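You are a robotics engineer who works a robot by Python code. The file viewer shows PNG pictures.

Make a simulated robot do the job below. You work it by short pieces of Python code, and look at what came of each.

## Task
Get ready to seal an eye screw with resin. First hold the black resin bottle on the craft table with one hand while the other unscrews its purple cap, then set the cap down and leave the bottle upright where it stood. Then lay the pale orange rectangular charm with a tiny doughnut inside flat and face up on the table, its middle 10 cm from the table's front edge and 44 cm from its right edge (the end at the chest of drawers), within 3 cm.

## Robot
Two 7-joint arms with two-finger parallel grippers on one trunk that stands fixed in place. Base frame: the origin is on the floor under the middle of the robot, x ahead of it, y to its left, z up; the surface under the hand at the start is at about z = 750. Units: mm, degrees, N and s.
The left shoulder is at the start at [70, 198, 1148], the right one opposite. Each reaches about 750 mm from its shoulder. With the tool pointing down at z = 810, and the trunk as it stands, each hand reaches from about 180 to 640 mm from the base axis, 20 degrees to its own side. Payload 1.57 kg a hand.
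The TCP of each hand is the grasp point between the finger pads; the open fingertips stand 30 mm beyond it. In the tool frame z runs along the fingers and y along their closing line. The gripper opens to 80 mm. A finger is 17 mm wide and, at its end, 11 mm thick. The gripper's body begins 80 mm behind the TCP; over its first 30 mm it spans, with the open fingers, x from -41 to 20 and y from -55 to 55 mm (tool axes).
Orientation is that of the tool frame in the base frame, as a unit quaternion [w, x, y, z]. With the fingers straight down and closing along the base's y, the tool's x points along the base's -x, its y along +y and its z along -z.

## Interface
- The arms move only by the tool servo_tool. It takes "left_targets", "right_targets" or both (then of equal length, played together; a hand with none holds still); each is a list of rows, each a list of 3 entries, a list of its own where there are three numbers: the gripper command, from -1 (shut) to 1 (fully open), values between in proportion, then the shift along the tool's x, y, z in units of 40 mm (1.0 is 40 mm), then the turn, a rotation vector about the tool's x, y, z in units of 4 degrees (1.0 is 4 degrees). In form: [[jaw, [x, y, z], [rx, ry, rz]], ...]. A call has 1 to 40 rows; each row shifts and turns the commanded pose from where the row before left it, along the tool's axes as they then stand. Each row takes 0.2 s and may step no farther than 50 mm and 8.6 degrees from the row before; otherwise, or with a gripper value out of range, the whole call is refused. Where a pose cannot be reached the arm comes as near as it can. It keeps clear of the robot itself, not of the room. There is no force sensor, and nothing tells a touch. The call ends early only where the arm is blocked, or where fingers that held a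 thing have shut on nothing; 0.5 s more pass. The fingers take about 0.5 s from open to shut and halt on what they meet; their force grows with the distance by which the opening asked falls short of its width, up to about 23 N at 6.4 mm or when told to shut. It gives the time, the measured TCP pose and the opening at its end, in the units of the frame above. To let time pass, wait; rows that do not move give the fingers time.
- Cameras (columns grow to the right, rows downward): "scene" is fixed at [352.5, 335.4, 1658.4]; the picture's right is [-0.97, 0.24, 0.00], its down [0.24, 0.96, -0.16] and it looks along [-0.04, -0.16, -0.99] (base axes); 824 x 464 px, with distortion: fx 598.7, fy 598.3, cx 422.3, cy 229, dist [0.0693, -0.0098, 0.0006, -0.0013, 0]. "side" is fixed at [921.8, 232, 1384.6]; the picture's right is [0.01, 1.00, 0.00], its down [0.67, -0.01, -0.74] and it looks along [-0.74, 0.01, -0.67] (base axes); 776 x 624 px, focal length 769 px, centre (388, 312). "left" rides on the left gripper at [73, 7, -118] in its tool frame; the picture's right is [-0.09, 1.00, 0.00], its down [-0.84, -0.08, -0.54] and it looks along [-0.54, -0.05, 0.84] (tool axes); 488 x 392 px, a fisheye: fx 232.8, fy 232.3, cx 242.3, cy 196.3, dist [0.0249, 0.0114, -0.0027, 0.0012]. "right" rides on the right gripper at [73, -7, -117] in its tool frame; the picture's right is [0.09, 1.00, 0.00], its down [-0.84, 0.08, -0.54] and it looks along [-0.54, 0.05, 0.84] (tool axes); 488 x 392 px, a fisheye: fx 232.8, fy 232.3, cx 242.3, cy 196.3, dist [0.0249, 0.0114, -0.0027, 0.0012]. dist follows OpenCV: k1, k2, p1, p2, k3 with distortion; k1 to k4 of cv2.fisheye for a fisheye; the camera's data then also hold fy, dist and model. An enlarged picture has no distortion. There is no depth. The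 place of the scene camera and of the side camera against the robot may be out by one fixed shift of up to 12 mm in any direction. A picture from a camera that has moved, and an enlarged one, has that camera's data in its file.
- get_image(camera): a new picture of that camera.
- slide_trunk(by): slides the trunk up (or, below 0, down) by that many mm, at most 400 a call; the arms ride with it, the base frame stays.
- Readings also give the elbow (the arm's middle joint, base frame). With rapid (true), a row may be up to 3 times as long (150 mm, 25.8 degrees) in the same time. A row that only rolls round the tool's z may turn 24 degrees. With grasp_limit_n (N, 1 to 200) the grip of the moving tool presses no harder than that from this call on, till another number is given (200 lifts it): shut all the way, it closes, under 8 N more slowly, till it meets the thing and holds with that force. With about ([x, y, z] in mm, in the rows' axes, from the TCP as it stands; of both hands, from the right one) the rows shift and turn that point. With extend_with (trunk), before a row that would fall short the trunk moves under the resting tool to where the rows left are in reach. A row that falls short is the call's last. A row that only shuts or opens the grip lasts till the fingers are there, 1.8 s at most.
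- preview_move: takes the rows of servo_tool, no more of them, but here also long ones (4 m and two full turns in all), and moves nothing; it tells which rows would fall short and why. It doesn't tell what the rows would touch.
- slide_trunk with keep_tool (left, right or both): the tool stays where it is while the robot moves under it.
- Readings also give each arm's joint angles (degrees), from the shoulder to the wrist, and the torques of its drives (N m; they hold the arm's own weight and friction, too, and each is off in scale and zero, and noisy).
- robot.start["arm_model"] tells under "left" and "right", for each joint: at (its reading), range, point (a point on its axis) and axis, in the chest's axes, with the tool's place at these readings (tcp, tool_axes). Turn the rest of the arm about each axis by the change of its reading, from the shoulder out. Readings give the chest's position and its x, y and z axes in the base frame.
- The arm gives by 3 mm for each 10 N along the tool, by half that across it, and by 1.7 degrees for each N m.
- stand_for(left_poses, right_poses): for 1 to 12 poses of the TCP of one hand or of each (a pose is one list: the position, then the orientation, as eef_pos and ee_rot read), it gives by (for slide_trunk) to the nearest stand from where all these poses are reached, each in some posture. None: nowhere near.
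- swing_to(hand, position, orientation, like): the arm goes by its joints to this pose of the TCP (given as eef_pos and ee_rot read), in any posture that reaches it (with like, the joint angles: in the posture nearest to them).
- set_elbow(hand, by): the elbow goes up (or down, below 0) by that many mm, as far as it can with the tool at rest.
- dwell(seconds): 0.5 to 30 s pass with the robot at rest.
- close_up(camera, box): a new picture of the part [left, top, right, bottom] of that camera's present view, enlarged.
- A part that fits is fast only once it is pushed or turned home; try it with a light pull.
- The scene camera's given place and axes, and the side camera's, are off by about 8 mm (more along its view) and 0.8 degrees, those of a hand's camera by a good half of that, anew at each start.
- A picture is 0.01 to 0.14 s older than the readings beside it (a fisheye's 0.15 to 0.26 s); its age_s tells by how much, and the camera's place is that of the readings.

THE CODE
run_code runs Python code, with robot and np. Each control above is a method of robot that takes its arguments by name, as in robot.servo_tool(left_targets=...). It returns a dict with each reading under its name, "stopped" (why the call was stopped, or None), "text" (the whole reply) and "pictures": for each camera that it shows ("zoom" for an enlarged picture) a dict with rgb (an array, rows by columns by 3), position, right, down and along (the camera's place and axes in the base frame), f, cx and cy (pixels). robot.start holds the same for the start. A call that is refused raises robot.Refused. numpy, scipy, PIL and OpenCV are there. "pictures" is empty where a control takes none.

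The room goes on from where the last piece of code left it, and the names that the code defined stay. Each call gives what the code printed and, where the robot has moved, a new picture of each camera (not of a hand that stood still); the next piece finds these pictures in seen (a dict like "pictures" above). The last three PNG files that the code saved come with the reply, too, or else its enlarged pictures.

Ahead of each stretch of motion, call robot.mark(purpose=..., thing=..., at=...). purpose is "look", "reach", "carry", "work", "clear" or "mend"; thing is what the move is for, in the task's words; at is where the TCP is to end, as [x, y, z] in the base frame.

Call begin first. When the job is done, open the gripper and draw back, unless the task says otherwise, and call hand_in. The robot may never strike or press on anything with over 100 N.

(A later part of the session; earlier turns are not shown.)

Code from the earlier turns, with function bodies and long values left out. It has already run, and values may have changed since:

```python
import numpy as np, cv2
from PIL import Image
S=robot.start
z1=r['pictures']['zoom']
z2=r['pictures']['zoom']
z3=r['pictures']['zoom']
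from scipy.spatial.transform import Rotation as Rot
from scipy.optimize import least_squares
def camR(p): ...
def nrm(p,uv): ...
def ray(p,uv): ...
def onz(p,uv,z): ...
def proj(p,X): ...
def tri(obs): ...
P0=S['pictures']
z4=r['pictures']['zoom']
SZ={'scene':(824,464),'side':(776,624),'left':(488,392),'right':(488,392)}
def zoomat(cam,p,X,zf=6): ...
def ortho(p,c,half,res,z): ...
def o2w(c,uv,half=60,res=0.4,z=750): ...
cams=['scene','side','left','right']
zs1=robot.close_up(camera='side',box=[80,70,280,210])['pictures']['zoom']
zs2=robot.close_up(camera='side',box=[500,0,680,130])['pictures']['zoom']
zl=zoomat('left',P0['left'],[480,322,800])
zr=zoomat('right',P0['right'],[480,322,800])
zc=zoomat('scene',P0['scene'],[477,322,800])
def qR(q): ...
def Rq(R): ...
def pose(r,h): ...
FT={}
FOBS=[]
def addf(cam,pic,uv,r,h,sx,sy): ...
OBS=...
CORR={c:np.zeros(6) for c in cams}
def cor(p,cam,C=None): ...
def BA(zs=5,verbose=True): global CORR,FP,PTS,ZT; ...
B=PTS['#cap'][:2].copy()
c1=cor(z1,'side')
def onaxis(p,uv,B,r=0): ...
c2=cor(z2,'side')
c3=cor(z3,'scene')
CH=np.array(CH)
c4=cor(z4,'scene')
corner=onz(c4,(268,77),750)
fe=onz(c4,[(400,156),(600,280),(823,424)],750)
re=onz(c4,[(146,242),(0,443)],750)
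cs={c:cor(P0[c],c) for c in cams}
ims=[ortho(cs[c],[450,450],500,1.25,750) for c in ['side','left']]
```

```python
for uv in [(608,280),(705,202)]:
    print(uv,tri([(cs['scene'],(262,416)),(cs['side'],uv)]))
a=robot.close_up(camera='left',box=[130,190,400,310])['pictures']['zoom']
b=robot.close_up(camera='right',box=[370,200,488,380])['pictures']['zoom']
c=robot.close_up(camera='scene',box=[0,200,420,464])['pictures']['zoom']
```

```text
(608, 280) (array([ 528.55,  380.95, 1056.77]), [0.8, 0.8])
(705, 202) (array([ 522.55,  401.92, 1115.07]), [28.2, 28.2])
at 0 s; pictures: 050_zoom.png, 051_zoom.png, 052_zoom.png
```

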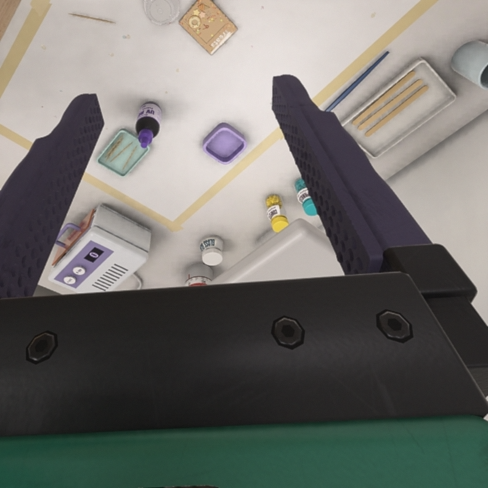

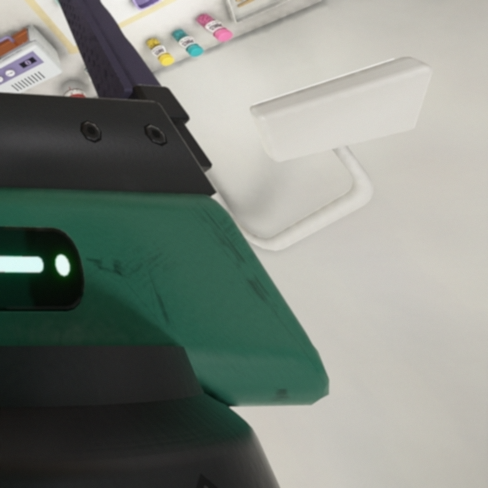

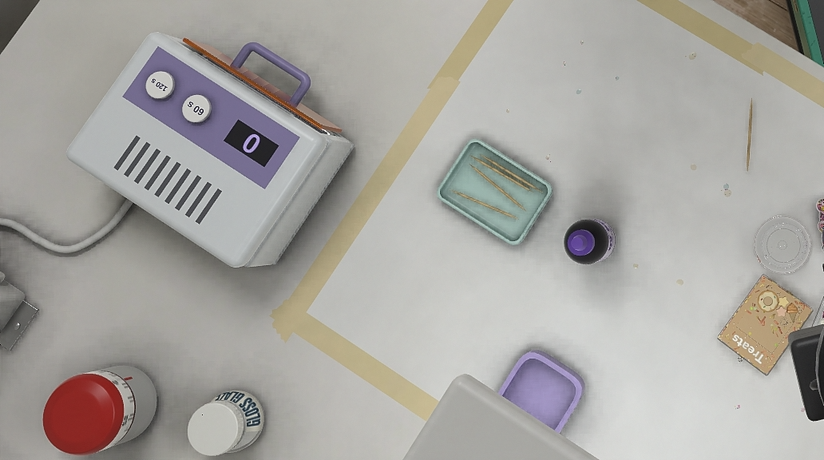

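```python
ca=cor(a,'left');cb=cor(b,'right');cc=cor(c,'scene')
print('lamp corner top',tri([(cc,(466,378)),(cs['side'],(610,279)),(ca,(303,226)),(cb,(256,112))]))
print('lamp c2',tri([(cs['side'],(705,202)),(cb,(428,66))]))
print(onz(cs['side'],[(608,280),(705,202),(776,230),(776,362)],1057))
print(onz(cc,[(466,375),(404,459),(598,459)],1057))
print('lamp corner bottom',tri([(cs['side'],(606,292)),(cb,(251,107))]))
AM=S['arm_model']
def chest(r): return np.array(r['chest position'],float),np.array(r['chest axes'],float).T
def fk(h,q,ch):
    m=AM[h];R=np.eye(3);t=np.zeros(3);pts=[];axs=[];Ts=[]
    for i in range(7):
        p=np.array(m['point'][i]);ax=np.array(m['axis'][i]);ax=ax/np.linalg.norm(ax)
        pts.append(R@p+t);axs.append(R@ax)
        Ri=Rot.from_rotvec(ax*np.radians(q[i]-m['at'][i])).as_matrix()
        t=R@(p-Ri@p)+t;R=R@Ri
    tcp=R@np.array(m['tcp'])+t;Rt=R@np.array(m['tool_axes']).T
    cp,cR=ch
    return cp+cR@tcp,cR@Rt,np.array(pts)@cR.T+cp,np.array(axs)@cR.T
for h in('left','right'):
    t,R,pts,axs=fk(h,S[h+'_joint angles'],chest(S));print(h,t,pts)
    print(proj(cs['scene'],pts))
d=robot.close_up(camera='scene',box=[420,230,824,464])['pictures']['zoom']
e=robot.close_up(camera='side',box=[560,170,776,400])['pictures']['zoom']
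f_=robot.close_up(camera='side',box=[50,0,290,190])['pictures']['zoom']
```

```text
lamp corner top (array([ 513.4 ,  415.84, 1033.77]), [37.3, 25.8, 80.9, 33.7])
lamp c2 (array([ 437.61,  474.32, 1057.26]), [0.1, 0.1])
[[ 528.88  381.66 1057.  ]
 [ 437.06  474.61 1057.  ]
 [ 473.64  513.97 1057.  ]
 [ 605.99  463.38 1057.  ]]
[[ 525.88  380.3  1057.  ]
 [ 567.51  416.09 1057.  ]
 [ 464.03  440.59 1057.  ]]
lamp corner bottom (array([ 528.85,  382.01, 1046.1 ]), [0.5, 0.5])
left [ 306.42  398.33 1121.13] [[  69.6   134.   1149.49]
 [  69.6   198.8  1149.5 ]
 [  44.28  254.71 1192.61]
 [  10.97  389.16 1302.96]
 [ 103.9   387.86 1324.75]
 [ 305.71  398.29 1331.13]
 [ 305.86  398.32 1276.13]]
[[ 685.31   31.72]
 [ 706.84   99.4 ]
 [ 785.83  137.27]
 [1045.3   286.42]
 [ 909.13  320.85]
 [ 546.75  427.85]
 [ 528.56  412.32]]
right [ 380.58   74.47 1083.53] [[  69.6  -133.   1149.46]
 [  69.6  -197.9  1149.55]
 [ 134.96 -206.12 1185.25]
 [ 292.2  -198.05 1266.18]
 [ 351.99 -125.89 1284.1 ]
 [ 380.29   74.13 1293.53]
 [ 380.38   74.24 1238.53]]
[[ 605.93 -231.43]
 [ 588.21 -292.75]
 [ 525.42 -326.09]
 [ 341.75 -391.11]
 [ 277.87 -314.31]
 [ 297.05  -51.39]
 [ 312.84   -5.29]]
at 0 s; pictures: 053_zoom.png, 054_zoom.png, 055_zoom.png
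```

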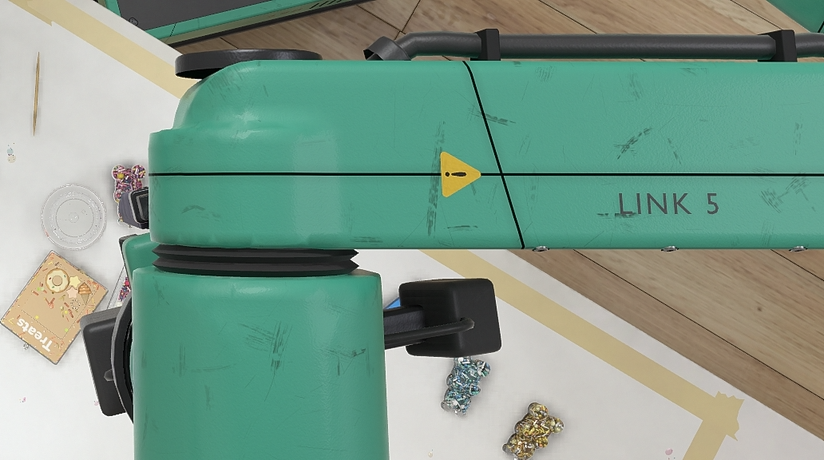

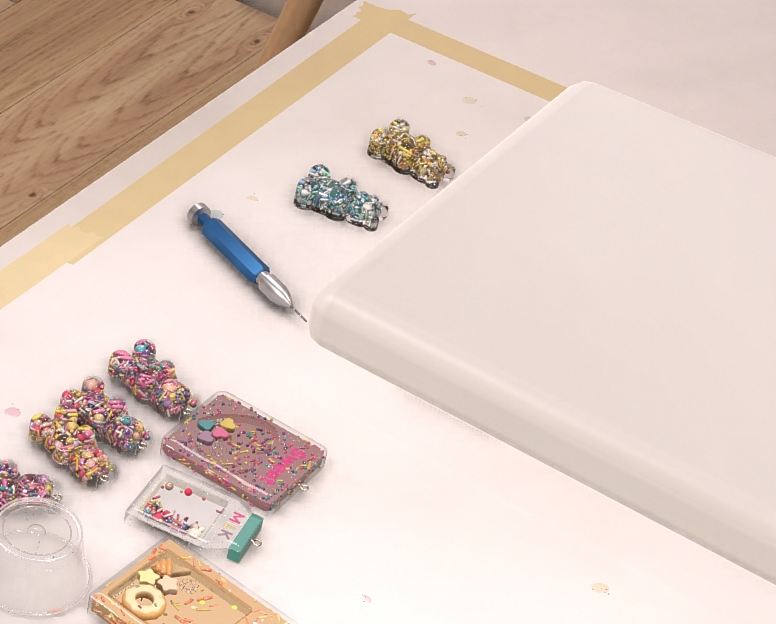

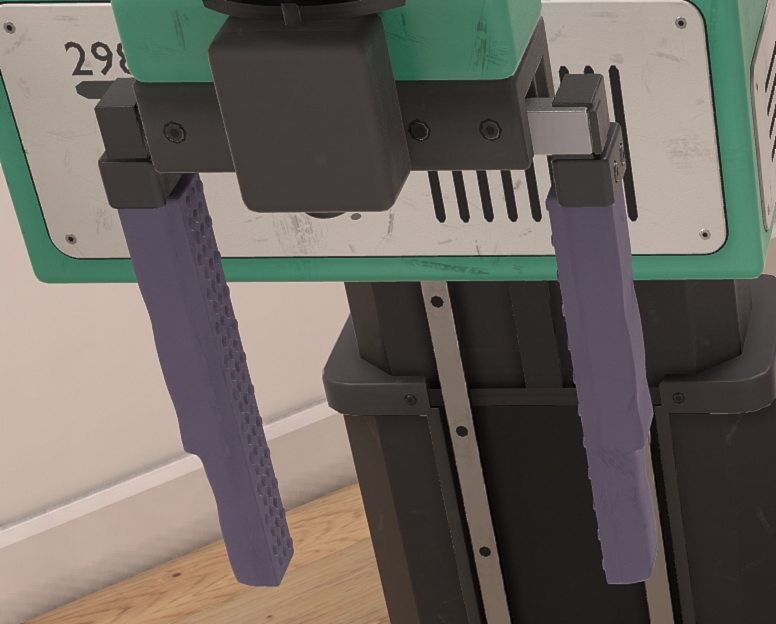

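```python
cd=cor(d,'scene')
print('cam',onz(cd,[(400,285),(492,278),(501,348),(412,356)],1255)-S['left_eef_pos'])
print('l6',onz(cd,[(133,400),(387,400),(250,50)],1331)-S['left_eef_pos'])
def Rside(az,t):
    az,t=np.radians([az,t]);z=np.array([np.cos(az)*np.cos(t),np.sin(az)*np.cos(t),-np.sin(t)]);x=np.array([np.cos(az)*np.sin(t),np.sin(az)*np.sin(t),np.cos(t)])
    return np.array([x,np.cross(z,x),z]).T
def Rdown(az): return Rside(az,90)
for az,t in[(55,15),(50,20),(45,20),(50,25),(40,20)]:
    R=Rside(az,t);p=np.r_[B,783]-R[:,2]*10
    r=robot.stand_for(right_poses=[list(map(float,p))+Rq(R)],left_poses=[[484,322,854]+Rq(Rdown(180))])
    print(az,t,r['text'])
def rows_from(p0,R0,way):
    rows=[];p,R=p0,R0
    for g,p1,R1 in way:
        rows.append([float(g),[float(v) for v in R.T@(p1-p)/40],[float(v) for v in np.degrees(Rot.from_matrix(R.T@R1).as_rotvec())/4]]);p,R=p1,R1
    return rows
p,R=pose(S,'left')
r=robot.preview_move(left_targets=rows_from(p,R,[(1,np.array([420,330,1000.]),Rdown(100)),(1,np.array([484,322,854.]),Rdown(20))]))
print(r)
```

```text
cam [[-65.75  -7.63 136.6 ]
 [-96.07  -2.76 136.6 ]
 [-92.42  19.51 136.6 ]
 [-63.23  15.2  136.6 ]]
l6 [[ 32.51  -6.68 212.6 ]
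 [-33.19   8.89 212.6 ]
 [-22.09 -89.96 212.6 ]]
55 15 by: -200.0
50 20 by: -200.0
45 20 by: -200.0
50 25 by: -200.0
40 20 by: -200.0
{'stopped': None, 'text': 'every row is in reach', 'every row is in reach': '', 'pictures': {}}
at 0 s; pictures: scene, side
```

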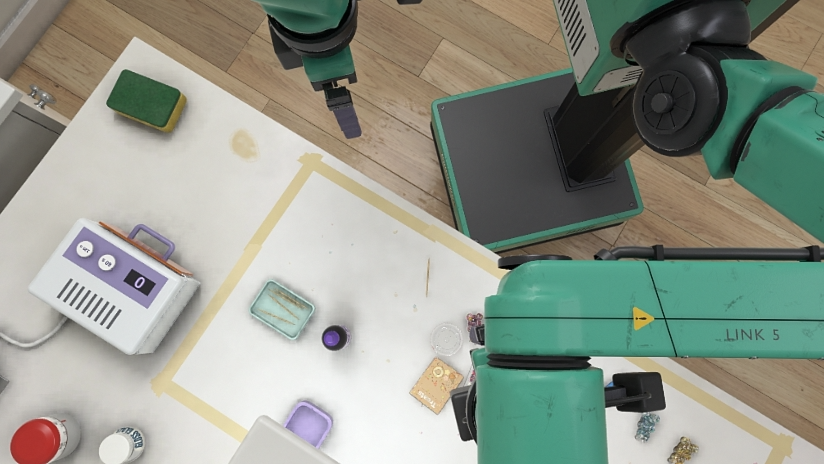

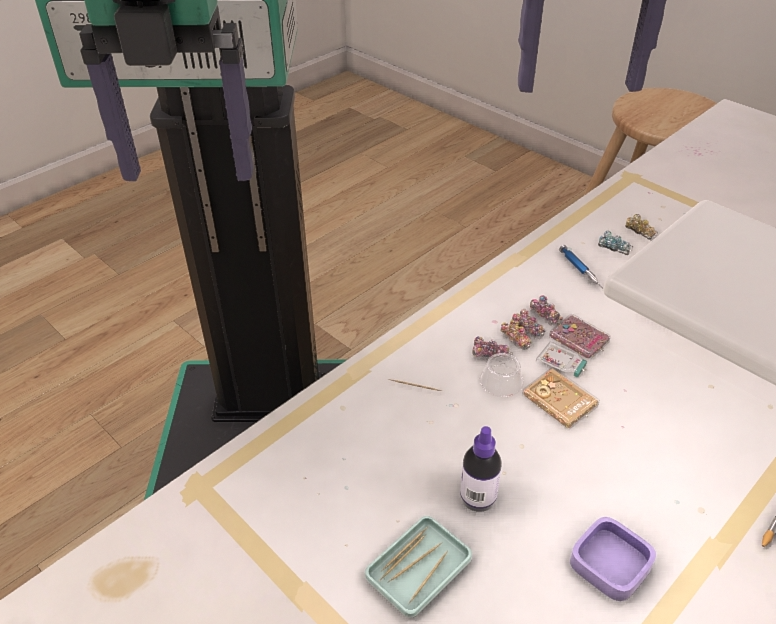

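```python
from scipy.spatial.transform import Slerp
def ik(h,q,ch,p,R,it=30):
    q=np.array(q,float)
    for _ in range(it):
        t,Rt,pts,axs=fk(h,q,ch)
        e=np.r_[(p-t)/200,Rot.from_matrix(R@Rt.T).as_rotvec()]
        if np.linalg.norm(e)<1e-3:break
        J=np.r_[np.cross(axs,t-pts).T/200,axs.T]
        dq=J.T@np.linalg.solve(J@J.T+1e-3*np.eye(6),e)
        q+=np.degrees(dq)*min(1,0.15/np.abs(dq).max())
    return q,np.linalg.norm(e)
def track(h,q,ch,path):
    out=[]
    for g,p,R in path:
        q,e=ik(h,q,ch,p,R);out.append((q.copy(),e))
    return out
for dz in(-150,-200):
    ch=(chest(S)[0]+[0,0,dz],chest(S)[1])
    for az,t in[(55,15),(50,20),(50,25),(40,20),(65,20)]:
        p0=np.array(S['right_eef_pos'])+[0,0,dz];R1=Rside(az,t);p1=np.r_[B,783]-R1[:,2]*10
        path=[(1,p0+(p1-p0)*s,Rdown(az)@Rot.from_rotvec([0,np.radians(90-t)*s,0]).as_matrix()@Rot.from_rotvec([0,0,-np.radians(180-az)*(1-s)]).as_matrix()) for s in np.linspace(0,1,20)]
        assert np.allclose(path[-1][2],R1,atol=1e-6) and np.allclose(path[0][2],pose(S,'right')[1],atol=1e-2)
        o=track('right',S['right_joint angles'],ch,path);q=o[-1][0];_,_,pts,axs=fk('right',q,ch)
        print(dz,az,t,q,'err',round(max(e for _,e in o),3),'elbow',pts[3],'wrist',pts[5],'ax6',axs[5])
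    p0=np.array(S['left_eef_pos'])+[0,0,dz];p1=np.r_[B,854]
    path=[(1,p0+(p1-p0)*s,Rdown(180-160*s)) for s in np.linspace(0,1,20)]
    o=track('left',S['left_joint angles'],ch,path);q=o[-1][0];_,_,pts,axs=fk('left',q,ch)
    print('L',q,'err',round(max(e for _,e in o),3),'elbow',pts[3],'wrist',pts[5],'ax6',axs[5])
```

```text
-150 55 15 [  72.86  -11.12  -91.96   65.12 -171.27   23.82   69.46] err 0.001 elbow [ 298.43 -122.46  927.91] wrist [362.11 147.92 839.9 ] ax6 [-0.43  0.   -0.9 ]
-150 50 20 [  86.95  -18.13 -105.41   63.04 -160.46   30.22   83.85] err 0.001 elbow [297.95 -94.71 979.93] wrist [351.13 163.53 858.25] ax6 [-0.3  -0.19 -0.93]
-150 50 25 [  96.26  -23.05 -114.24   58.3  -141.96   25.43   82.01] err 0.001 elbow [ 289.46  -76.77 1012.11] wrist [355.89 169.17 876.03] ax6 [-0.38 -0.23 -0.9 ]
-150 40 20 [  97.46  -30.47 -118.32   58.67 -152.43   39.56  102.48] err 0.001 elbow [ 272.5   -50.17 1012.74] wrist [325.59 189.06 858.26] ax6 [-0.12 -0.38 -0.92]
-150 65 20 [  73.24  -10.27 -100.23   50.81  -83.43    4.38  -15.59] err 0.001 elbow [ 298.87 -126.47  925.27] wrist [396.52 134.64 858.19] ax6 [-0.83  0.49  0.25]
L [ -41.71  128.08   38.52   96.38  116.73  -78.18 -131.36] err 0.0 elbow [ 197.46  384.87 1110.2 ] wrist [ 484.09  321.97 1064.  ] ax6 [-0.48 -0.88 -0.  ]
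-200 55 15 [  84.32  -10.47  -95.09   69.23 -161.31   26.38   72.12] err 0.001 elbow [ 308.78 -125.27  923.2 ] wrist [362.15 147.84 839.94] ax6 [-0.39 -0.03 -0.92]
-200 50 20 [  99.02  -18.2  -107.56   66.14 -148.88   29.86   84.9 ] err 0.001 elbow [297.1 -94.7 977.1] wrist [351.14 163.57 858.29] ax6 [-0.29 -0.2  -0.94]
-200 50 25 [ 108.85  -23.6  -117.25   60.86 -127.98   22.97   81.17] err 0.001 elbow [ 280.96  -75.24 1008.2 ] wrist [355.83 169.25 875.94] ax6 [-0.39 -0.22 -0.9 ]
-200 40 20 [ 109.38  -29.77 -117.55   62.22 -141.14   37.86  101.11] err 0.001 elbow [ 266.85  -52.48 1005.25] wrist [325.59 189.06 858.3 ] ax6 [-0.13 -0.36 -0.92]
-200 65 20 [  92.08  -11.32 -113.57   56.74  -79.48    1.33    4.97] err 0.001 elbow [ 309.79 -123.9   947.09] wrist [396.45 134.61 858.15] ax6 [-0.92  0.39 -0.08]
L [ -37.99  129.67   41.38   92.4   120.11  -85.3  -132.91] err 0.0 elbow [ 192.95  379.46 1073.48] wrist [ 484.09  321.97 1064.  ] ax6 [-0.46 -0.89 -0.  ]
at 0 s; pictures: none, as the robot has not moved
```

```python
robot.mark(purpose='reach',thing='black resin bottle',at=[478,315,786])
r=robot.slide_trunk(by=-180);print(r['text']);last=r
```

```text
clock: 2.6
left_eef_pos: [309.2, 398.3, 937.9]
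left_ee_rot: [-0.001, 0.0, 1.0, 0.0]
left_grip_width: 79.9
left_joint angles: [30.2, 131.8, -12.4, 118.6, 132.4, -91.9, 13.4]
left_joint torques: [3.23, 7.01, 5.36, -3.22, -0.78, 0.07, -0.06]
left_elbow: [10.6, 389.9, 1120.5]
right_eef_pos: [383.2, 75.0, 902.1]
right_ee_rot: [0.0, 0.0, 1.0, 0.0]
right_grip_width: 80.0
right_joint angles: [118.7, 6.3, -99.4, 73.3, -61.1, 92.8, -114.6]
right_joint torques: [10.57, 1.76, 5.43, -2.19, 0.61, -0.09, 0.02]
right_elbow: [294.7, -200.1, 1086.9]
trunk travel left (down, up): [-542.0, 398.0]
chest position: [1.8, 1.5, 967.9]
chest axes: [[1.0, 0.0, -0.0018], [0.0, 1.0, -0.0014], [0.0018, 0.0014, 1.0]]
at 3 s; pictures: scene, right, left, side
```

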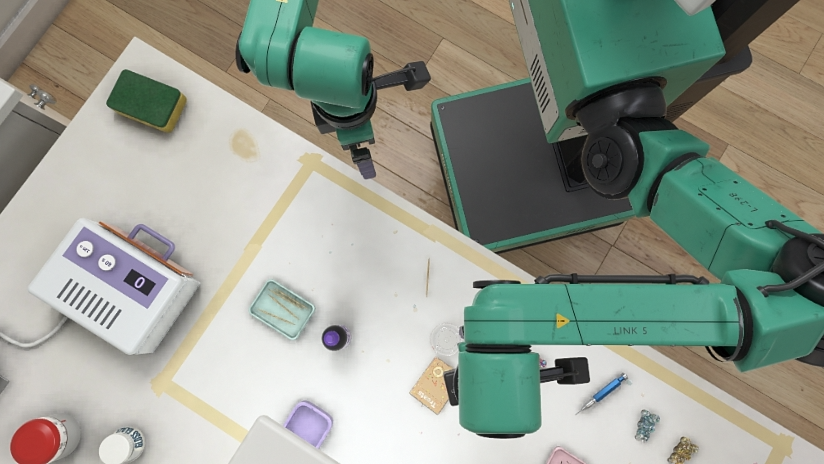

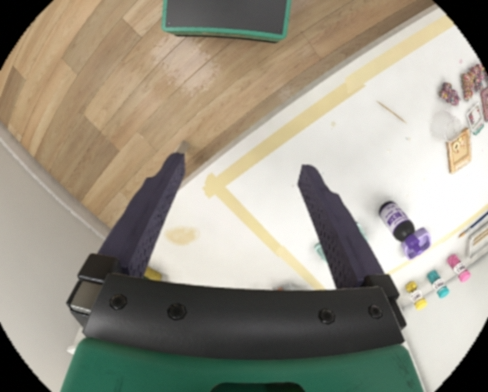

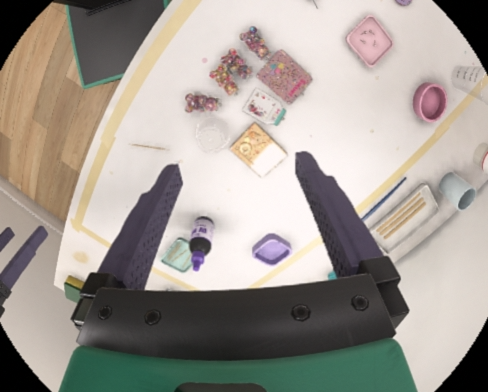

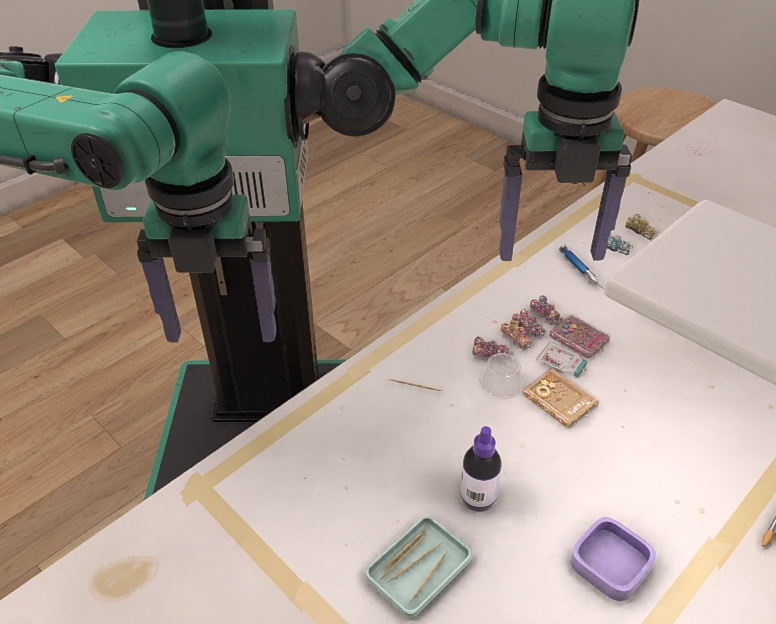

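```python
P1=dict(seen);r1=last
_,_,pts,axs=fk('left',last['left_joint angles'],chest(last))
w=np.array(last['left_eef_pos'])+[0,0,210]
for uv in[(460,420),(541,420),(465,431),(537,431),(500,438),(495,281)]:
    X=onz(cs['scene'],uv,w[2]+10)-w;print(uv,X@axs[5],X@np.cross(axs[5],[0,0,1]))
def autoobs(cam,pic,names,tag=''):
    # match marks against the side/scene orthos
    n0=len(OBS)
    for n in names:
        X=PTS[n];uv=proj(cor(pic,cam),X);W,H=SZ[cam]
        if not(25<uv[0]<W-25 and 20<uv[1]<H-20):continue
        z=zoomat(cam,cor(pic,cam),X)
        ref=[o for o in OBS if o[0]==n][0];cr=cor(ref[2],ref[1]);Xr=onz(cr,ref[3],X[2])
        def prep(im):
            im=im.astype(np.float32);g=np.log(im[...,2]+5);return cv2.GaussianBlur(g,(0,0),1.2)-cv2.GaussianBlur(g,(0,0),15)
        T=prep(ortho(cr,Xr,12,0.2,X[2]))[25:-25,25:-25];I=prep(ortho(cor(z,cam),X,12,0.2,X[2]))
        m=cv2.matchTemplate(I,T,cv2.TM_CCOEFF_NORMED);_,mx,_,loc=cv2.minMaxLoc(m)
        dX=np.array([-(loc[1]-25)*0.2,-(loc[0]-25)*0.2,0]);print(cam,n,round(mx,2),dX[:2])
        if mx>0.75:OBS.append((n,cam,z,proj(cor(z,cam),X+dX)))
flat=[n for n in PTS if n[0]!='#']
autoobs('left',P1['left'],flat);autoobs('right',P1['right'],flat)
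ims=[];ZZ={}
for h in('left','right'):
    p,R=pose(last,h);z=zoomat('side',cs['side'],p+R@[0,0,20],5);ZZ[h]=z
    for s in(-1,1):
        for x in(-1,1): print(h,s,x,proj(cor(z,'side'),p+R@[x*(8.5+FP[0]),(40+FP[1])*s,30+FP[2]]))
    ims.append(z['rgb'])
Image.fromarray(np.hstack(ims)).save('a.png')
zl=zoomat('left',cor(P1['left'],'left'),[484,322,810],5); zr=zoomat('right',cor(P1['right'],'right'),[484,322,810],5)
zl2=zoomat('left',cor(P1['left'],'left'),[345,420,755],4)
Image.fromarray(np.hstack([zl['rgb'],zr['rgb'],zl2['rgb']])).save('b.png')
print(proj(cor(zl,'left'),PTS['#cap']),proj(cor(zr,'right'),PTS['#cap']))
```

```text
(460, 420) -22.07002562052296 -32.33649139752556
(541, 420) -21.737340560609177 32.484174354734805
(465, 431) -30.432017616176378 -28.43719220297268
(537, 431) -30.118524549845482 28.98400116411805
(500, 438) -35.606268271657456 -0.6147811042443119
(495, 281) 89.16998421500811 -1.855012939942269
left a 0.93 [2.2 1.6]
left b 0.91 [2.4 1.6]
left c 0.23 [5.  2.4]
left d 0.17 [1.8 1.4]
left e 0.92 [1.6 0.6]
left j 1.0 [1.6 1. ]
left j2 0.49 [3.8 2.2]
left j2d 0.24 [-5.  2.]
left pk 0.34 [ 5. -4.]
left stain 0.98 [1.8 1.2]
left tc_a 0.97 [1.6 1. ]
left tc_b 0.94 [2.  1.2]
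left tc_in 0.97 [1.8 1. ]
right a 0.93 [0.6 0.6]
right b 0.89 [0.8 1. ]
right c 0.4 [0.  0.2]
right d 0.87 [0. 0.]
right e 0.9 [ 0.  -0.4]
right j 0.99 [0.2 0. ]
right j2 0.85 [1.  0.6]
right j2d 0.36 [0.8 0.2]
right stain 0.99 [ 0.6 -1. ]
right tc_a 0.99 [ 0.2 -1. ]
right tc_b 0.94 [ 0.  -0.8]
right tc_in 0.99 [ 0.4 -0.6]
left -1 -1 [184.33 378.1 ]
left -1 1 [174.4  328.32]
left 1 -1 [595.06 375.28]
left 1 1 [578.69 325.53]
right -1 -1 [176.41 378.43]
right -1 1 [193.32 320.3 ]
right 1 -1 [603.55 375.5 ]
right 1 1 [613.46 317.42]
[240.87 321.45] [262.1  289.04]
at 3 s; pictures: a.png, b.png
```

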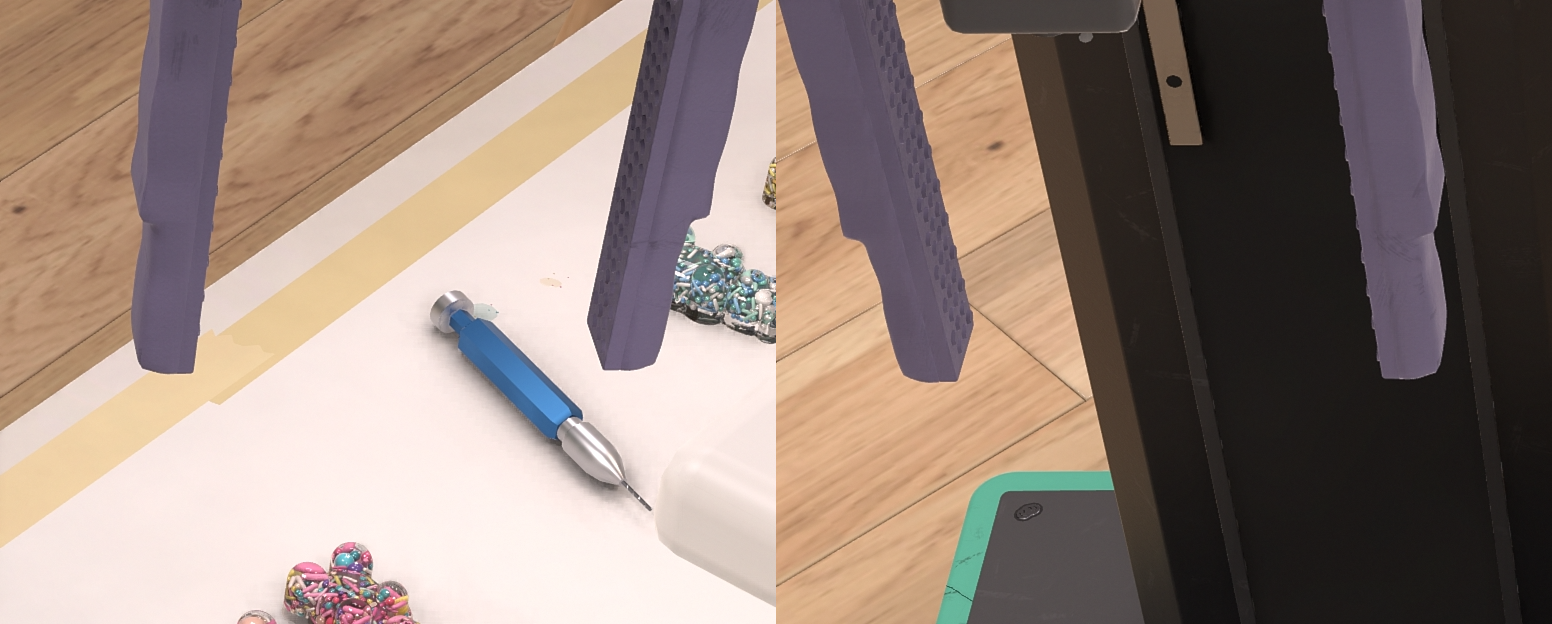

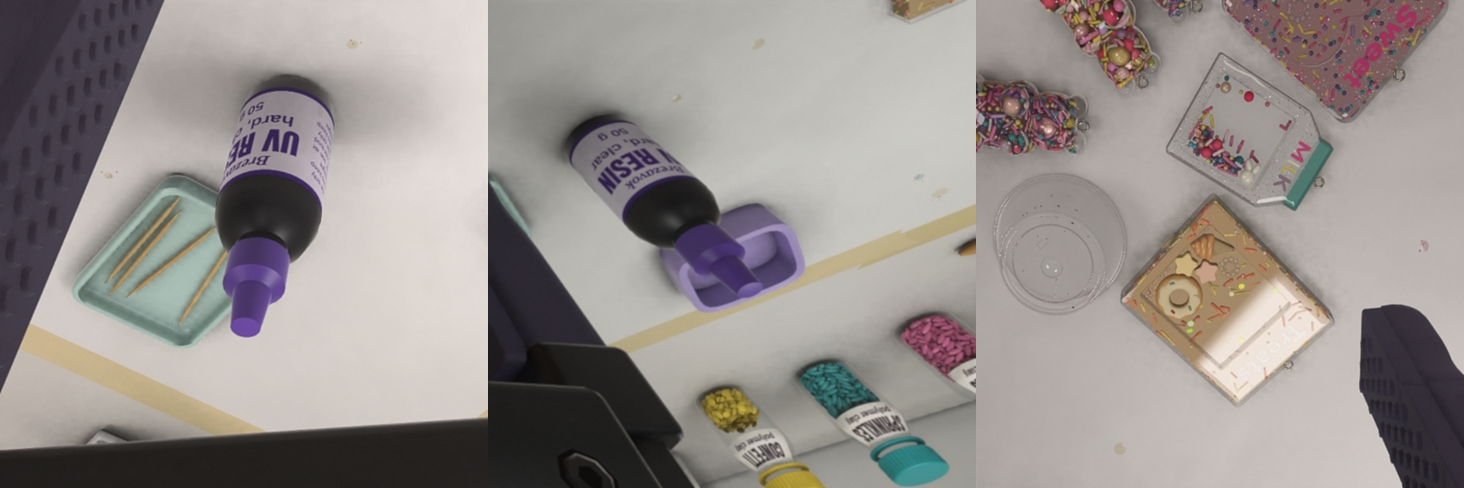

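```python
from scipy.spatial import cKDTree
addf('side',ZZ['left'],(193,373),r1,'left',-1,-1);addf('side',ZZ['left'],(604,370),r1,'left',-1,1);addf('side',ZZ['left'],(587,322),r1,'left',1,1)
addf('side',ZZ['right'],(957-776,382),r1,'right',-1,-1);addf('side',ZZ['right'],(974-776,325),r1,'right',1,-1);addf('side',ZZ['right'],(1383-776,378),r1,'right',-1,1)
OBS+=[('#cap','left',zl,np.array((246,326.))),('#cap','right',zr,np.array((750-488,289.)))]
STN=[]
def addst(r,P):
    for h in('left','right'):
        STN.append((np.array(r[h+'_eef_pos']),np.array(P[h]['position']) if h in P else np.full(3,1e6)))
addst(S,P0);addst(r1,P1)
def BA(zs=3):
    global CORR,PTS,ZT,FP,OFF
    names=sorted({o[0] for o in OBS})
    X0=np.array([tri([(cor(o[2],o[1]),o[3]) for o in OBS if o[0]==n])[0] for n in names])
    N=[nrm(o[2],o[3])[0] for o in OBS];N=[n/np.linalg.norm(n) for n in N]
    NF=[nrm(o[1],o[2])[0] for o in FOBS];NF=[n/np.linalg.norm(n) for n in NF]
    so=[int(np.argmin([np.linalg.norm(s[1]-o[2]['position']) for s in STN])) if o[1] in('left','right') else -1 for o in OBS]
    sf=[int(np.argmin([np.linalg.norm(s[0]-o[3]) for s in STN])) if o[0] not in('left','right') else -1 for o in FOBS]
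    k=28+3*len(STN)
    def un(x): return {c:x[6*i:6*i+6] for i,c in enumerate(cams)},x[24],x[25:28],np.r_[x[28:k].reshape(-1,3),np.zeros((1,3))],x[k:].reshape(-1,3)
    def f(x):
        C,zt,fp,O,X=un(x);res=[]
        dR={c:Rot.from_rotvec(np.radians(C[c][3:])).as_matrix() for c in cams}
        def e(cam,pic,n,Xw,sig):
            R=camR(pic);v=dR[cam].T@(R.T@(Xw-pic['position'])-C[cam][:3]);return (v-n*(v@n))/sig
        for o,n,s in zip(OBS,N,so): res+=list(e(o[1],o[2],n,X[names.index(o[0])]-O[s],0.5))
        for o,n,s in zip(FOBS,NF,sf):
            cam,pic,uv,p,R,sx,sy,w=o
            res+=list(e(cam,pic,n,p+O[s]+R@[sx*(8.5+fp[0]),sy*(w/2+fp[1]),30+fp[2]],0.3 if cam in('left','right') else 0.5))
        for n,x_ in zip(names,X):
            if n[0]!='#': res.append((x_[2]-zt)/0.3)
        for c in cams:
            s=(8,0.8) if c in('scene','side') else (3,0.45)
            res+=list(C[c][:3]/s[0])+list(C[c][3:]/s[1])
        res.append((zt-750)/zs);res+=list(fp/0.8)+list(x[28:k]/0.8)
        return np.array(res)
    s=least_squares(f,np.r_[np.concatenate([CORR[c] for c in cams]),750,FP,np.zeros(k-28),X0.ravel()])
    CORR,ZT,FP,OFF,X=un(s.x);PTS=dict(zip(names,X))
    print('cost',s.cost,len(s.fun),'zt',ZT,'fp',FP,'off',OFF.round(1).tolist())
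    for n in names:
        if n[0]=='#': print(n,PTS[n])
BA();B=PTS['#cap'][:2].copy()
def box(lo,hi,st=6):
    g=[np.linspace(a,b,max(2,int(abs(b-a)/st)+1)) for a,b in zip(lo,hi)]
    I=np.stack(np.meshgrid(*[np.arange(len(x)) for x in g],indexing='ij'),-1).reshape(-1,3)
    m=((I==0)|(I==np.array([len(x)-1 for x in g]))).any(1)
    return np.stack(np.meshgrid(*g,indexing='ij'),-1).reshape(-1,3)[m]
def cyl(a,b,r,st=6):
    a,b=np.array(a,float),np.array(b,float);L=np.linalg.norm(b-a);d=(b-a)/L
    u=np.cross(d,[0.3,0.5,0.81]);u/=np.linalg.norm(u);v=np.cross(d,u)
    th=np.linspace(0,2*np.pi,max(8,int(6.3*r/st)));c=np.outer(np.cos(th),u)+np.outer(np.sin(th),v)
    return np.vstack([a+d*t+r*c for t in np.linspace(0,L,int(L/st)+2)]+[e+rr*c for e in(a,b) for rr in np.arange(0,r,st)])
def handpts(h,w):
    sy=1 if h=='left' else -1
    L=[box([-8.5,s*w/2,0],[8.5,s*(w/2+12),30],3) for s in(-1,1)]+[box([-11,s*w/2,-80],[11,s*(w/2+17),0]) for s in(-1,1)]
    L+=[box([-20,-57,-110],[20,57,-80]),box([-41,-18,-115],[-20,18,-80]),box([-22,-42,-135],[22,42,-110]),cyl([0,0,-135],[0,0,-180],36),box([60,sy*7-17,-155],[102,sy*7+17,-105]),box([30,-8,-160],[70,12,-130])]
    return np.vstack(L)
def armpts(h,q,ch,p,R,w):
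    t,Rt,pts,axs=fk(h,q,ch);W=p-R[:,2]*210;a=axs[5]*(1 if h=='left' else -1);fd=axs[4]*(-1 if h=='left' else 1)
    return np.vstack([handpts(h,w)@R.T+p,cyl(W-35*a,W+92*a,34),cyl(W+60*a,W+60*a-200*fd,38,10),cyl(W-190*fd,pts[3],48,10),cyl(pts[3],pts[1],48,12)])
def rz(a): return Rot.from_euler('z',a,degrees=True).as_matrix()
OB={'lamp':box([0,0,1043],[260,133,1060],5)@rz(45).T+[527,378,0],
 'tray':box([0,0,750],[80,-58,763],4)@rz(44).T+[507,270,0],
 'bottle':np.vstack([cyl(np.r_[B,750],np.r_[B,810],17.7,3),cyl(np.r_[B,810],np.r_[B,836],10,3),cyl(np.r_[B,836],np.r_[B,851],5.5,3)]),
 'cup':cyl([330,362,750],[330,362,777],24,3),
 'dish':cyl([548,437,750],[548,437,770],38,4),
 'uv':box([0,0,750],[130,-180,860],8)@rz(45).T+[640,185,0]}
OT={k:cKDTree(v) for k,v in OB.items()}
def g2w(g): return (g+1)*40
def w2g(w): return w/40-1
def check(r,left=None,right=None,wmin={'left':0,'right':0},step=1):
    ch=chest(r);n=len(left or right);paths={'left':left,'right':right};Q={}
    for h in paths:
        if paths[h] is None: paths[h]=[(w2g(r[h+'_grip_width']),)+pose(r,h)]*n
        Q[h]=track(h,r[h+'_joint angles'],ch,paths[h])
    best={}
    def up(k,v,i):
        if k not in best or v<best[k][0]:best[k]=(round(float(v),1),i)
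    for i in list(range(0,n,step))+[n-1]:
        A={h:armpts(h,Q[h][i][0],ch,paths[h][i][1],paths[h][i][2],max(wmin[h],g2w(paths[h][i][0]))) for h in paths}
        for h in A:
            up(h+'-table',A[h][:,2].min()-750,i)
            for k,t in OT.items(): up(h+'-'+k,t.query(A[h],distance_upper_bound=80)[0].min(),i)
        up('arms',cKDTree(A['left']).query(A['right'],distance_upper_bound=80)[0].min(),i)
    print({k:v for k,v in best.items() if v[0]<80})
    for h in Q: print(h,'q end',Q[h][-1][0],'min',np.min([q for q,_ in Q[h]],0),'max',np.max([q for q,_ in Q[h]],0))
def ss(s): s=np.clip(s,0,1);return s*s*(3-2*s)
def trap(s,a=0.2):
    s=np.clip(s,0,1);v=1/(1-a)
    return v*s*s/(2*a) if s<a else (1-v*(1-s)**2/(2*a) if s>1-a else v*(s-a/2))
def bez(P,s):
    P=[np.array(p,float) for p in P]
    while len(P)>1:P=[a+(b-a)*s for a,b in zip(P,P[1:])]
    return P[0]
AZ,TI=50,20
RG=Rside(AZ,TI);pRG=np.r_[B,783]-RG[:,2]*12
pRpre=pRG-RG[:,2]*50
pr,Rr=pose(last,'right');pl,Rl=pose(last,'left')
n=28
sl=Slerp([0,1],Rot.from_matrix([Rr,RG]))
pathR=[];pathL=[]
for i in range(1,n+1):
    s=trap(i/n,0.15)
    R=sl(s).as_matrix()
    Wp=bez([pr-Rr[:,2]*210,[335,85,960],pRpre-RG[:,2]*210],s)
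    pathR.append((w2g(80-20*s),Wp+R[:,2]*210,R))
    pathL.append((w2g(80-42*s),bez([pl,[330,310,915],[420,285,896],np.r_[B,893]],s),Rdown(180-185*trap(i/n*1.05,0.12))))
print(np.array([p for _,p,_ in pathR])[::3])
check(last,pathL,pathR)
rl=rows_from(pl,Rl,pathL);rr=rows_from(pr,Rr,pathR)
print(max(np.linalg.norm(x[2])*4 for x in rl),max(np.linalg.norm(x[2])*4 for x in rr))
print(robot.preview_move(left_targets=rl,right_targets=rr)['text'])
```

```text
cost 41.620123003602366 342 zt 749.781364918309 fp [-0.33  0.89 -0.2 ] off [[0.9, 0.2, -0.4], [0.0, -0.2, 0.4], [-1.1, -0.2, 0.3], [0.2, 0.2, -0.3], [0.0, 0.0, 0.0]]
#cap [484.37 321.48 850.71]
[[382.06  76.52 900.59]
 [366.93 100.14 879.68]
 [350.02 141.61 852.01]
 [344.1  182.42 832.9 ]
 [348.86 219.11 821.01]
 [363.01 248.79 814.52]
 [384.51 269.28 811.29]
 [410.72 279.37 809.06]
 [437.07 279.22 805.97]
 [446.92 276.85 804.21]]
{'left-lamp': (15.5, 19), 'left-bottle': (15.9, 24), 'right-table': (21.5, 15), 'right-tray': (25.8, 27), 'right-bottle': (15.5, 23), 'right-cup': (37.3, 19), 'arms': (32.2, 19)}
left q end [ -38.2   129.7    44.79   90.2   120.12  -89.16 -158.09] min [ -38.2   115.39  -11.94   90.2   120.06  -95.46 -158.09] max [ 29.67 131.15  44.79 123.42 131.97 -88.72  12.78]
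right q end [ 142.14  -41.42 -153.47   88.    -12.58  -32.37   20.14] min [ 103.75  -41.42 -153.47   72.63  -79.76  -32.37 -114.34] max [142.16   6.88 -99.28  88.   -12.58  92.45  25.41]
7.8835227272727595 5.8609773093772795
every row is in reach
at 3 s; pictures: scene, side
```

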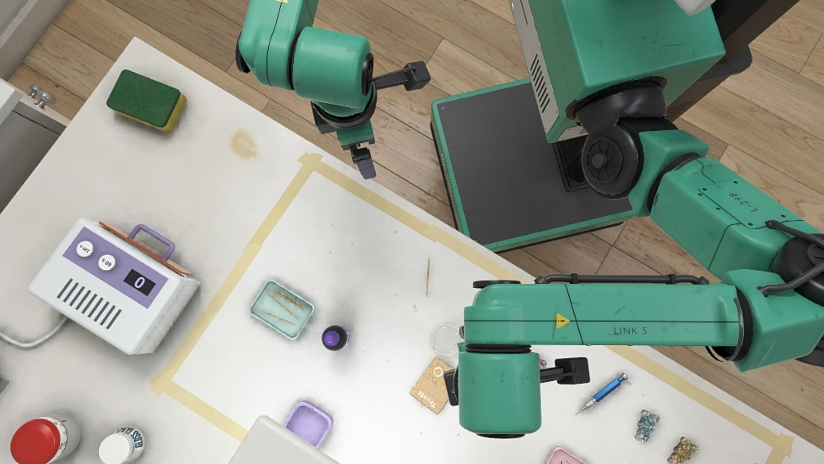

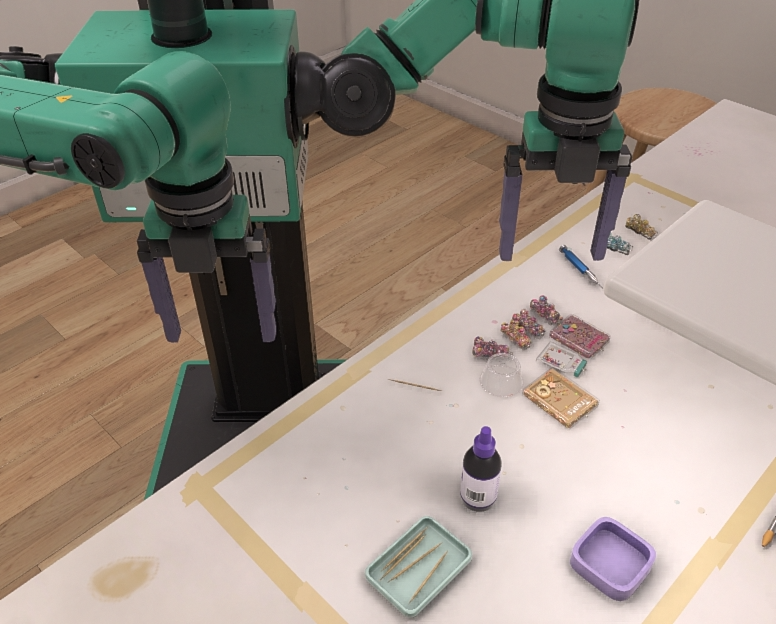

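```python
ch=chest(last)
def ikfix(h,q0,ch,p,R,j,val):
    def f(q):
        t,Rt,_,_=fk(h,q,ch);return np.r_[(t-p)/3,np.degrees(Rot.from_matrix(R@Rt.T).as_rotvec()),q[j]-val]
    s=least_squares(f,q0);return s.x,s.cost
for AZ,TI in[(50,20),(45,22),(48,25)]:
  RG=Rside(AZ,TI);pRG=np.r_[B,783]-RG[:,2]*12;pRpre=pRG-RG[:,2]*55
  for p in(pRpre,pRG):
    q=np.array([90,-10,-100,66,-150,30,80.])
    for v in(-115,-105,-95,-85):
        q,c_=ikfix('right',q,ch,p,RG,2,v);_,_,pts,axs=fk('right',q,ch);print(AZ,TI,q,round(c_,2),pts[3],axs[5])
```

```text
50 20 [ 112.86  -14.73 -115.     87.2  -155.77   37.46  109.27] 0.0 [ 290.86 -110.62 1048.74] [ 0.05 -0.46 -0.89]
50 20 [  99.89   -7.47 -105.     87.31 -156.3    40.12   90.64] 0.0 [ 311.38 -139.38 1003.07] [-0.21 -0.27 -0.94]
50 20 [  87.63   -3.08  -95.     87.61 -157.75   42.49   74.87] 0.0 [ 317.24 -157.44  955.53] [-0.41 -0.09 -0.91]
50 20 [  75.66   -0.98  -85.     88.03 -159.74   44.54   60.57] 0.0 [ 311.74 -166.53  908.84] [-0.57  0.09 -0.82]
50 20 [ 102.55  -22.2  -115.     65.86 -152.59   28.84   97.93] 0.0 [ 288.61  -80.81 1004.94] [-0.11 -0.35 -0.93]
50 20 [  93.07  -16.98 -105.     66.11 -153.81   30.97   82.42] 0.0 [300.73 -99.9  973.41] [-0.32 -0.17 -0.93]
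50 20 [  83.58  -13.54  -95.     66.51 -155.76   32.95   68.41] 0.0 [ 304.22 -113.08  939.37] [-0.49 -0.01 -0.87]
50 20 [  74.06  -11.78  -85.     67.02 -158.17   34.7    55.28] 0.0 [ 299.97 -120.4   904.92] [-0.62  0.15 -0.77]
45 22 [ 115.88  -19.17 -115.     83.98 -146.22   40.64  107.33] 0.0 [ 279.56  -92.7  1057.01] [-0.04 -0.46 -0.89]
45 22 [ 102.23  -11.78 -105.     84.81 -150.57   45.64   91.11] 0.0 [ 304.74 -121.22 1011.84] [-0.25 -0.28 -0.93]
45 22 [  89.43   -7.25  -95.     85.76 -155.32   49.46   77.12] 0.0 [ 313.88 -139.53  963.38] [-0.42 -0.1  -0.9 ]
45 22 [  76.93   -5.02  -85.     86.79 -160.27   52.32   64.08] 0.0 [ 310.19 -149.05  914.85] [-0.55  0.07 -0.83]
45 22 [ 103.61  -25.13 -115.     63.04 -144.42   33.07   94.12] 0.0 [ 281.76  -69.62 1007.51] [-0.21 -0.32 -0.92]
45 22 [  94.18  -20.06 -105.     63.99 -149.43   36.6    81.99] 0.0 [294.96 -87.6  977.48] [-0.36 -0.16 -0.92]
45 22 [  84.65  -16.63  -95.     65.03 -154.59   39.5    70.52] 0.0 [ 299.8  -100.49  944.2 ] [-0.49 -0.01 -0.87]
45 22 [  74.98  -14.78  -85.     66.13 -159.79   41.77   59.32] 0.0 [ 296.69 -108.    909.78] [-0.59  0.13 -0.8 ]
48 25 [ 116.62  -16.87 -115.     82.35 -139.87   33.9    99.51] 0.0 [ 282.01 -101.89 1061.53] [-0.16 -0.42 -0.89]
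48 25 [ 103.73  -10.08 -105.     82.85 -142.72   39.59   83.5 ] 0.0 [ 305.65 -128.37 1018.48] [-0.37 -0.24 -0.9 ]
48 25 [  91.58   -5.95  -95.     83.58 -146.68   44.43   70.15] 0.0 [ 315.15 -145.05  972.57] [-0.52 -0.07 -0.85]
48 25 [  79.7    -4.    -85.     84.45 -151.21   48.51   57.94] 0.0 [ 313.32 -153.46  926.4 ] [-0.63  0.09 -0.77]
48 25 [ 104.01  -23.58 -115.     60.96 -134.9    27.4    83.45] 0.0 [ 284.79  -75.49 1009.78] [-0.37 -0.24 -0.9 ]
48 25 [  95.02  -18.94 -105.     61.72 -139.55   31.67   71.93] 0.0 [296.91 -92.03 980.94] [-0.5  -0.09 -0.86]
48 25 [  85.94  -15.84  -95.     62.62 -144.63   35.45   61.26] 0.0 [ 301.6  -103.67  949.31] [-0.61  0.05 -0.79]
48 25 [  76.75  -14.22  -85.     63.63 -149.93   38.73   50.95] 0.0 [ 299.24 -110.29  916.62] [-0.69  0.18 -0.7 ]
at 3 s; pictures: none, as the robot has not moved
```

```python
AZ,TI=50,23
RG=Rside(AZ,TI);pRG=np.r_[B,781]-RG[:,2]*10;pRpre=pRG-RG[:,2]*65
qpre,c_=ikfix('right',np.array([90,-10,-100,66,-150,30,80.]),ch,pRpre,RG,2,-92);print(qpre,c_)
q0=np.array(last['right_joint angles'])
for s in np.linspace(0,1,11):
    q=q0+(qpre-q0)*s;t,R,pts,axs=fk('right',q,ch);A=armpts('right',q,ch,t,R,80)
    print(t,round(A[:,2].min()-750),{k:round(T.query(A)[0].min()) for k,T in OT.items()})
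qg,_=ik('right',qpre,ch,pRG,RG);print(qg)
AR=armpts('right',qg,ch,pRG,RG,60);print(AR[:,2].min()-750,{k:round(T.query(AR)[0].min()) for k,T in OT.items()})
TR=cKDTree(armpts('right',qg,ch,pRG,RG,35))
print([round(TR.query(handpts('left',20)@Rdown(a).T+np.r_[B,853])[0].min()) for a in range(0,360,20)])
```

```text
[  86.65   -1.84  -92.     88.   -151.53   44.04   67.4 ] 7.641815119121767e-19
[380.9   73.55 902.51] 122 {'lamp': 279, 'tray': 215, 'bottle': 210, 'cup': 236, 'dish': 328, 'uv': 257}
[402.45  83.21 876.09] 93 {'lamp': 273, 'tray': 176, 'bottle': 185, 'cup': 228, 'dish': 301, 'uv': 218}
[422.2   95.06 853.64] 65 {'lamp': 269, 'tray': 144, 'bottle': 164, 'cup': 230, 'dish': 277, 'uv': 184}
[439.42 109.57 835.24] 40 {'lamp': 262, 'tray': 117, 'bottle': 150, 'cup': 211, 'dish': 259, 'uv': 156}
[453.41 126.92 820.87] 20 {'lamp': 260, 'tray': 96, 'bottle': 142, 'cup': 188, 'dish': 244, 'uv': 135}
[463.47 147.03 810.43] 6 {'lamp': 250, 'tray': 81, 'bottle': 134, 'cup': 168, 'dish': 231, 'uv': 120}
[469.01 169.51 803.78] -2 {'lamp': 231, 'tray': 69, 'bottle': 120, 'cup': 161, 'dish': 218, 'uv': 112}
[469.58 193.75 800.72] -3 {'lamp': 218, 'tray': 58, 'bottle': 84, 'cup': 148, 'dish': 194, 'uv': 111}
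[464.92 218.96 801.  ] 5 {'lamp': 212, 'tray': 49, 'bottle': 52, 'cup': 118, 'dish': 164, 'uv': 118}
[455.   244.22 804.32] 20 {'lamp': 214, 'tray': 40, 'bottle': 33, 'cup': 93, 'dish': 142, 'uv': 134}
[439.99 268.59 810.3 ] 41 {'lamp': 220, 'tray': 34, 'bottle': 38, 'cup': 68, 'dish': 135, 'uv': 159}
[  83.77  -14.62  -94.29   63.14 -148.1    32.52   61.01]
15.361086175868877 {'lamp': 184, 'tray': 13, 'bottle': 12, 'cup': 69, 'dish': 71, 'uv': 160}
[20, 21, 23, 23, 21, 16, 15, 16, 15, 20, 21, 21, 20, 21, 16, 15, 16, 15]
at 3 s; pictures: none, as the robot has not moved
```

```python
AZ,TI=50,21
RG=Rside(AZ,TI);pRG=np.r_[B,782]-RG[:,2]*12;pRpre=pRG-RG[:,2]*50
n=28
def mkR(k):
    path=[]
    for i in range(1,n+1):
        s=trap(i/n,0.15)
        R=Slerp([0,1],Rot.from_matrix([Rr,RG]))(s).as_matrix()
        # lean the tool out to the right on the way, to keep the wrist bent
        z=bez([Rr[:,2],Rside(k,45)[:,2],RG[:,2]],s);z/=np.linalg.norm(z)
        v=np.cross(R[:,2],z);a=np.arcsin(np.linalg.norm(v))
        if a>1e-9:R=Rot.from_rotvec(v/np.linalg.norm(v)*a).as_matrix()@R
        path.append((w2g(80-20*s),bez([pr,pRpre-RG[:,2]*70+[10,-10,0],pRpre],s),R))
    return path
pathL=[]
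for i in range(1,n+1):
    s=trap(i/n,0.15)**1.3
    pathL.append((w2g(80-42*s),bez([pl,[330,320,925],[410,285,898],np.r_[B,893]],s),Rdown(180-185*trap(i/n*1.05,0.12))))
for k in(30,10):
    pathR=mkR(k);check(last,pathL,pathR)
    rl=rows_from(pl,Rl,pathL);rr=rows_from(pr,Rr,pathR)
    print(max(np.linalg.norm(x[2])*4 for x in rl),max(np.linalg.norm(x[2])*4 for x in rr))
    print(robot.preview_move(left_targets=rl,right_targets=rr)['text'])
```

```text
{'left-lamp': (21.1, 20), 'left-bottle': (16.1, 24), 'right-table': (26.6, 18), 'right-tray': (25.4, 27), 'right-bottle': (22.5, 27), 'right-cup': (75.4, 27), 'arms': (39.5, 19)}
left q end [ -37.42  130.34   43.47   90.11  120.94  -88.54 -158.46] min [ -37.42  112.36  -12.07   90.11  120.81  -99.32 -158.46] max [ 30.77 131.15  43.47 122.84 131.92 -88.54  12.59]
right q end [ 100.51   -8.78 -105.55   84.78 -153.65   38.58   89.29] min [ 100.51  -11.4  -113.18   72.5  -153.65   37.07 -114.38] max [124.5    5.71 -99.58  86.55 -61.27  92.44  89.29]
7.8835227272727595 7.153982923111192
every row is in reach
{'left-lamp': (21.1, 20), 'left-bottle': (16.1, 24), 'right-table': (24.7, 18), 'right-tray': (25.4, 27), 'right-bottle': (22.5, 27), 'right-cup': (75.4, 27), 'arms': (38.0, 19)}
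left q end [ -37.42  130.34   43.47   90.11  120.94  -88.54 -158.46] min [ -37.42  112.36  -12.07   90.11  120.81  -99.32 -158.46] max [ 30.77 131.15  43.47 122.84 131.92 -88.54  12.59]
right q end [ 106.77  -11.99 -110.58   84.69 -153.19   37.06   98.07] min [ 106.77  -17.27 -115.43   72.43 -153.19   37.06 -114.37] max [127.81   5.61 -99.62  84.79 -61.3   92.52  98.07]
7.8835227272727595 7.544881486468965
every row is in reach
at 3 s; pictures: scene, side
```

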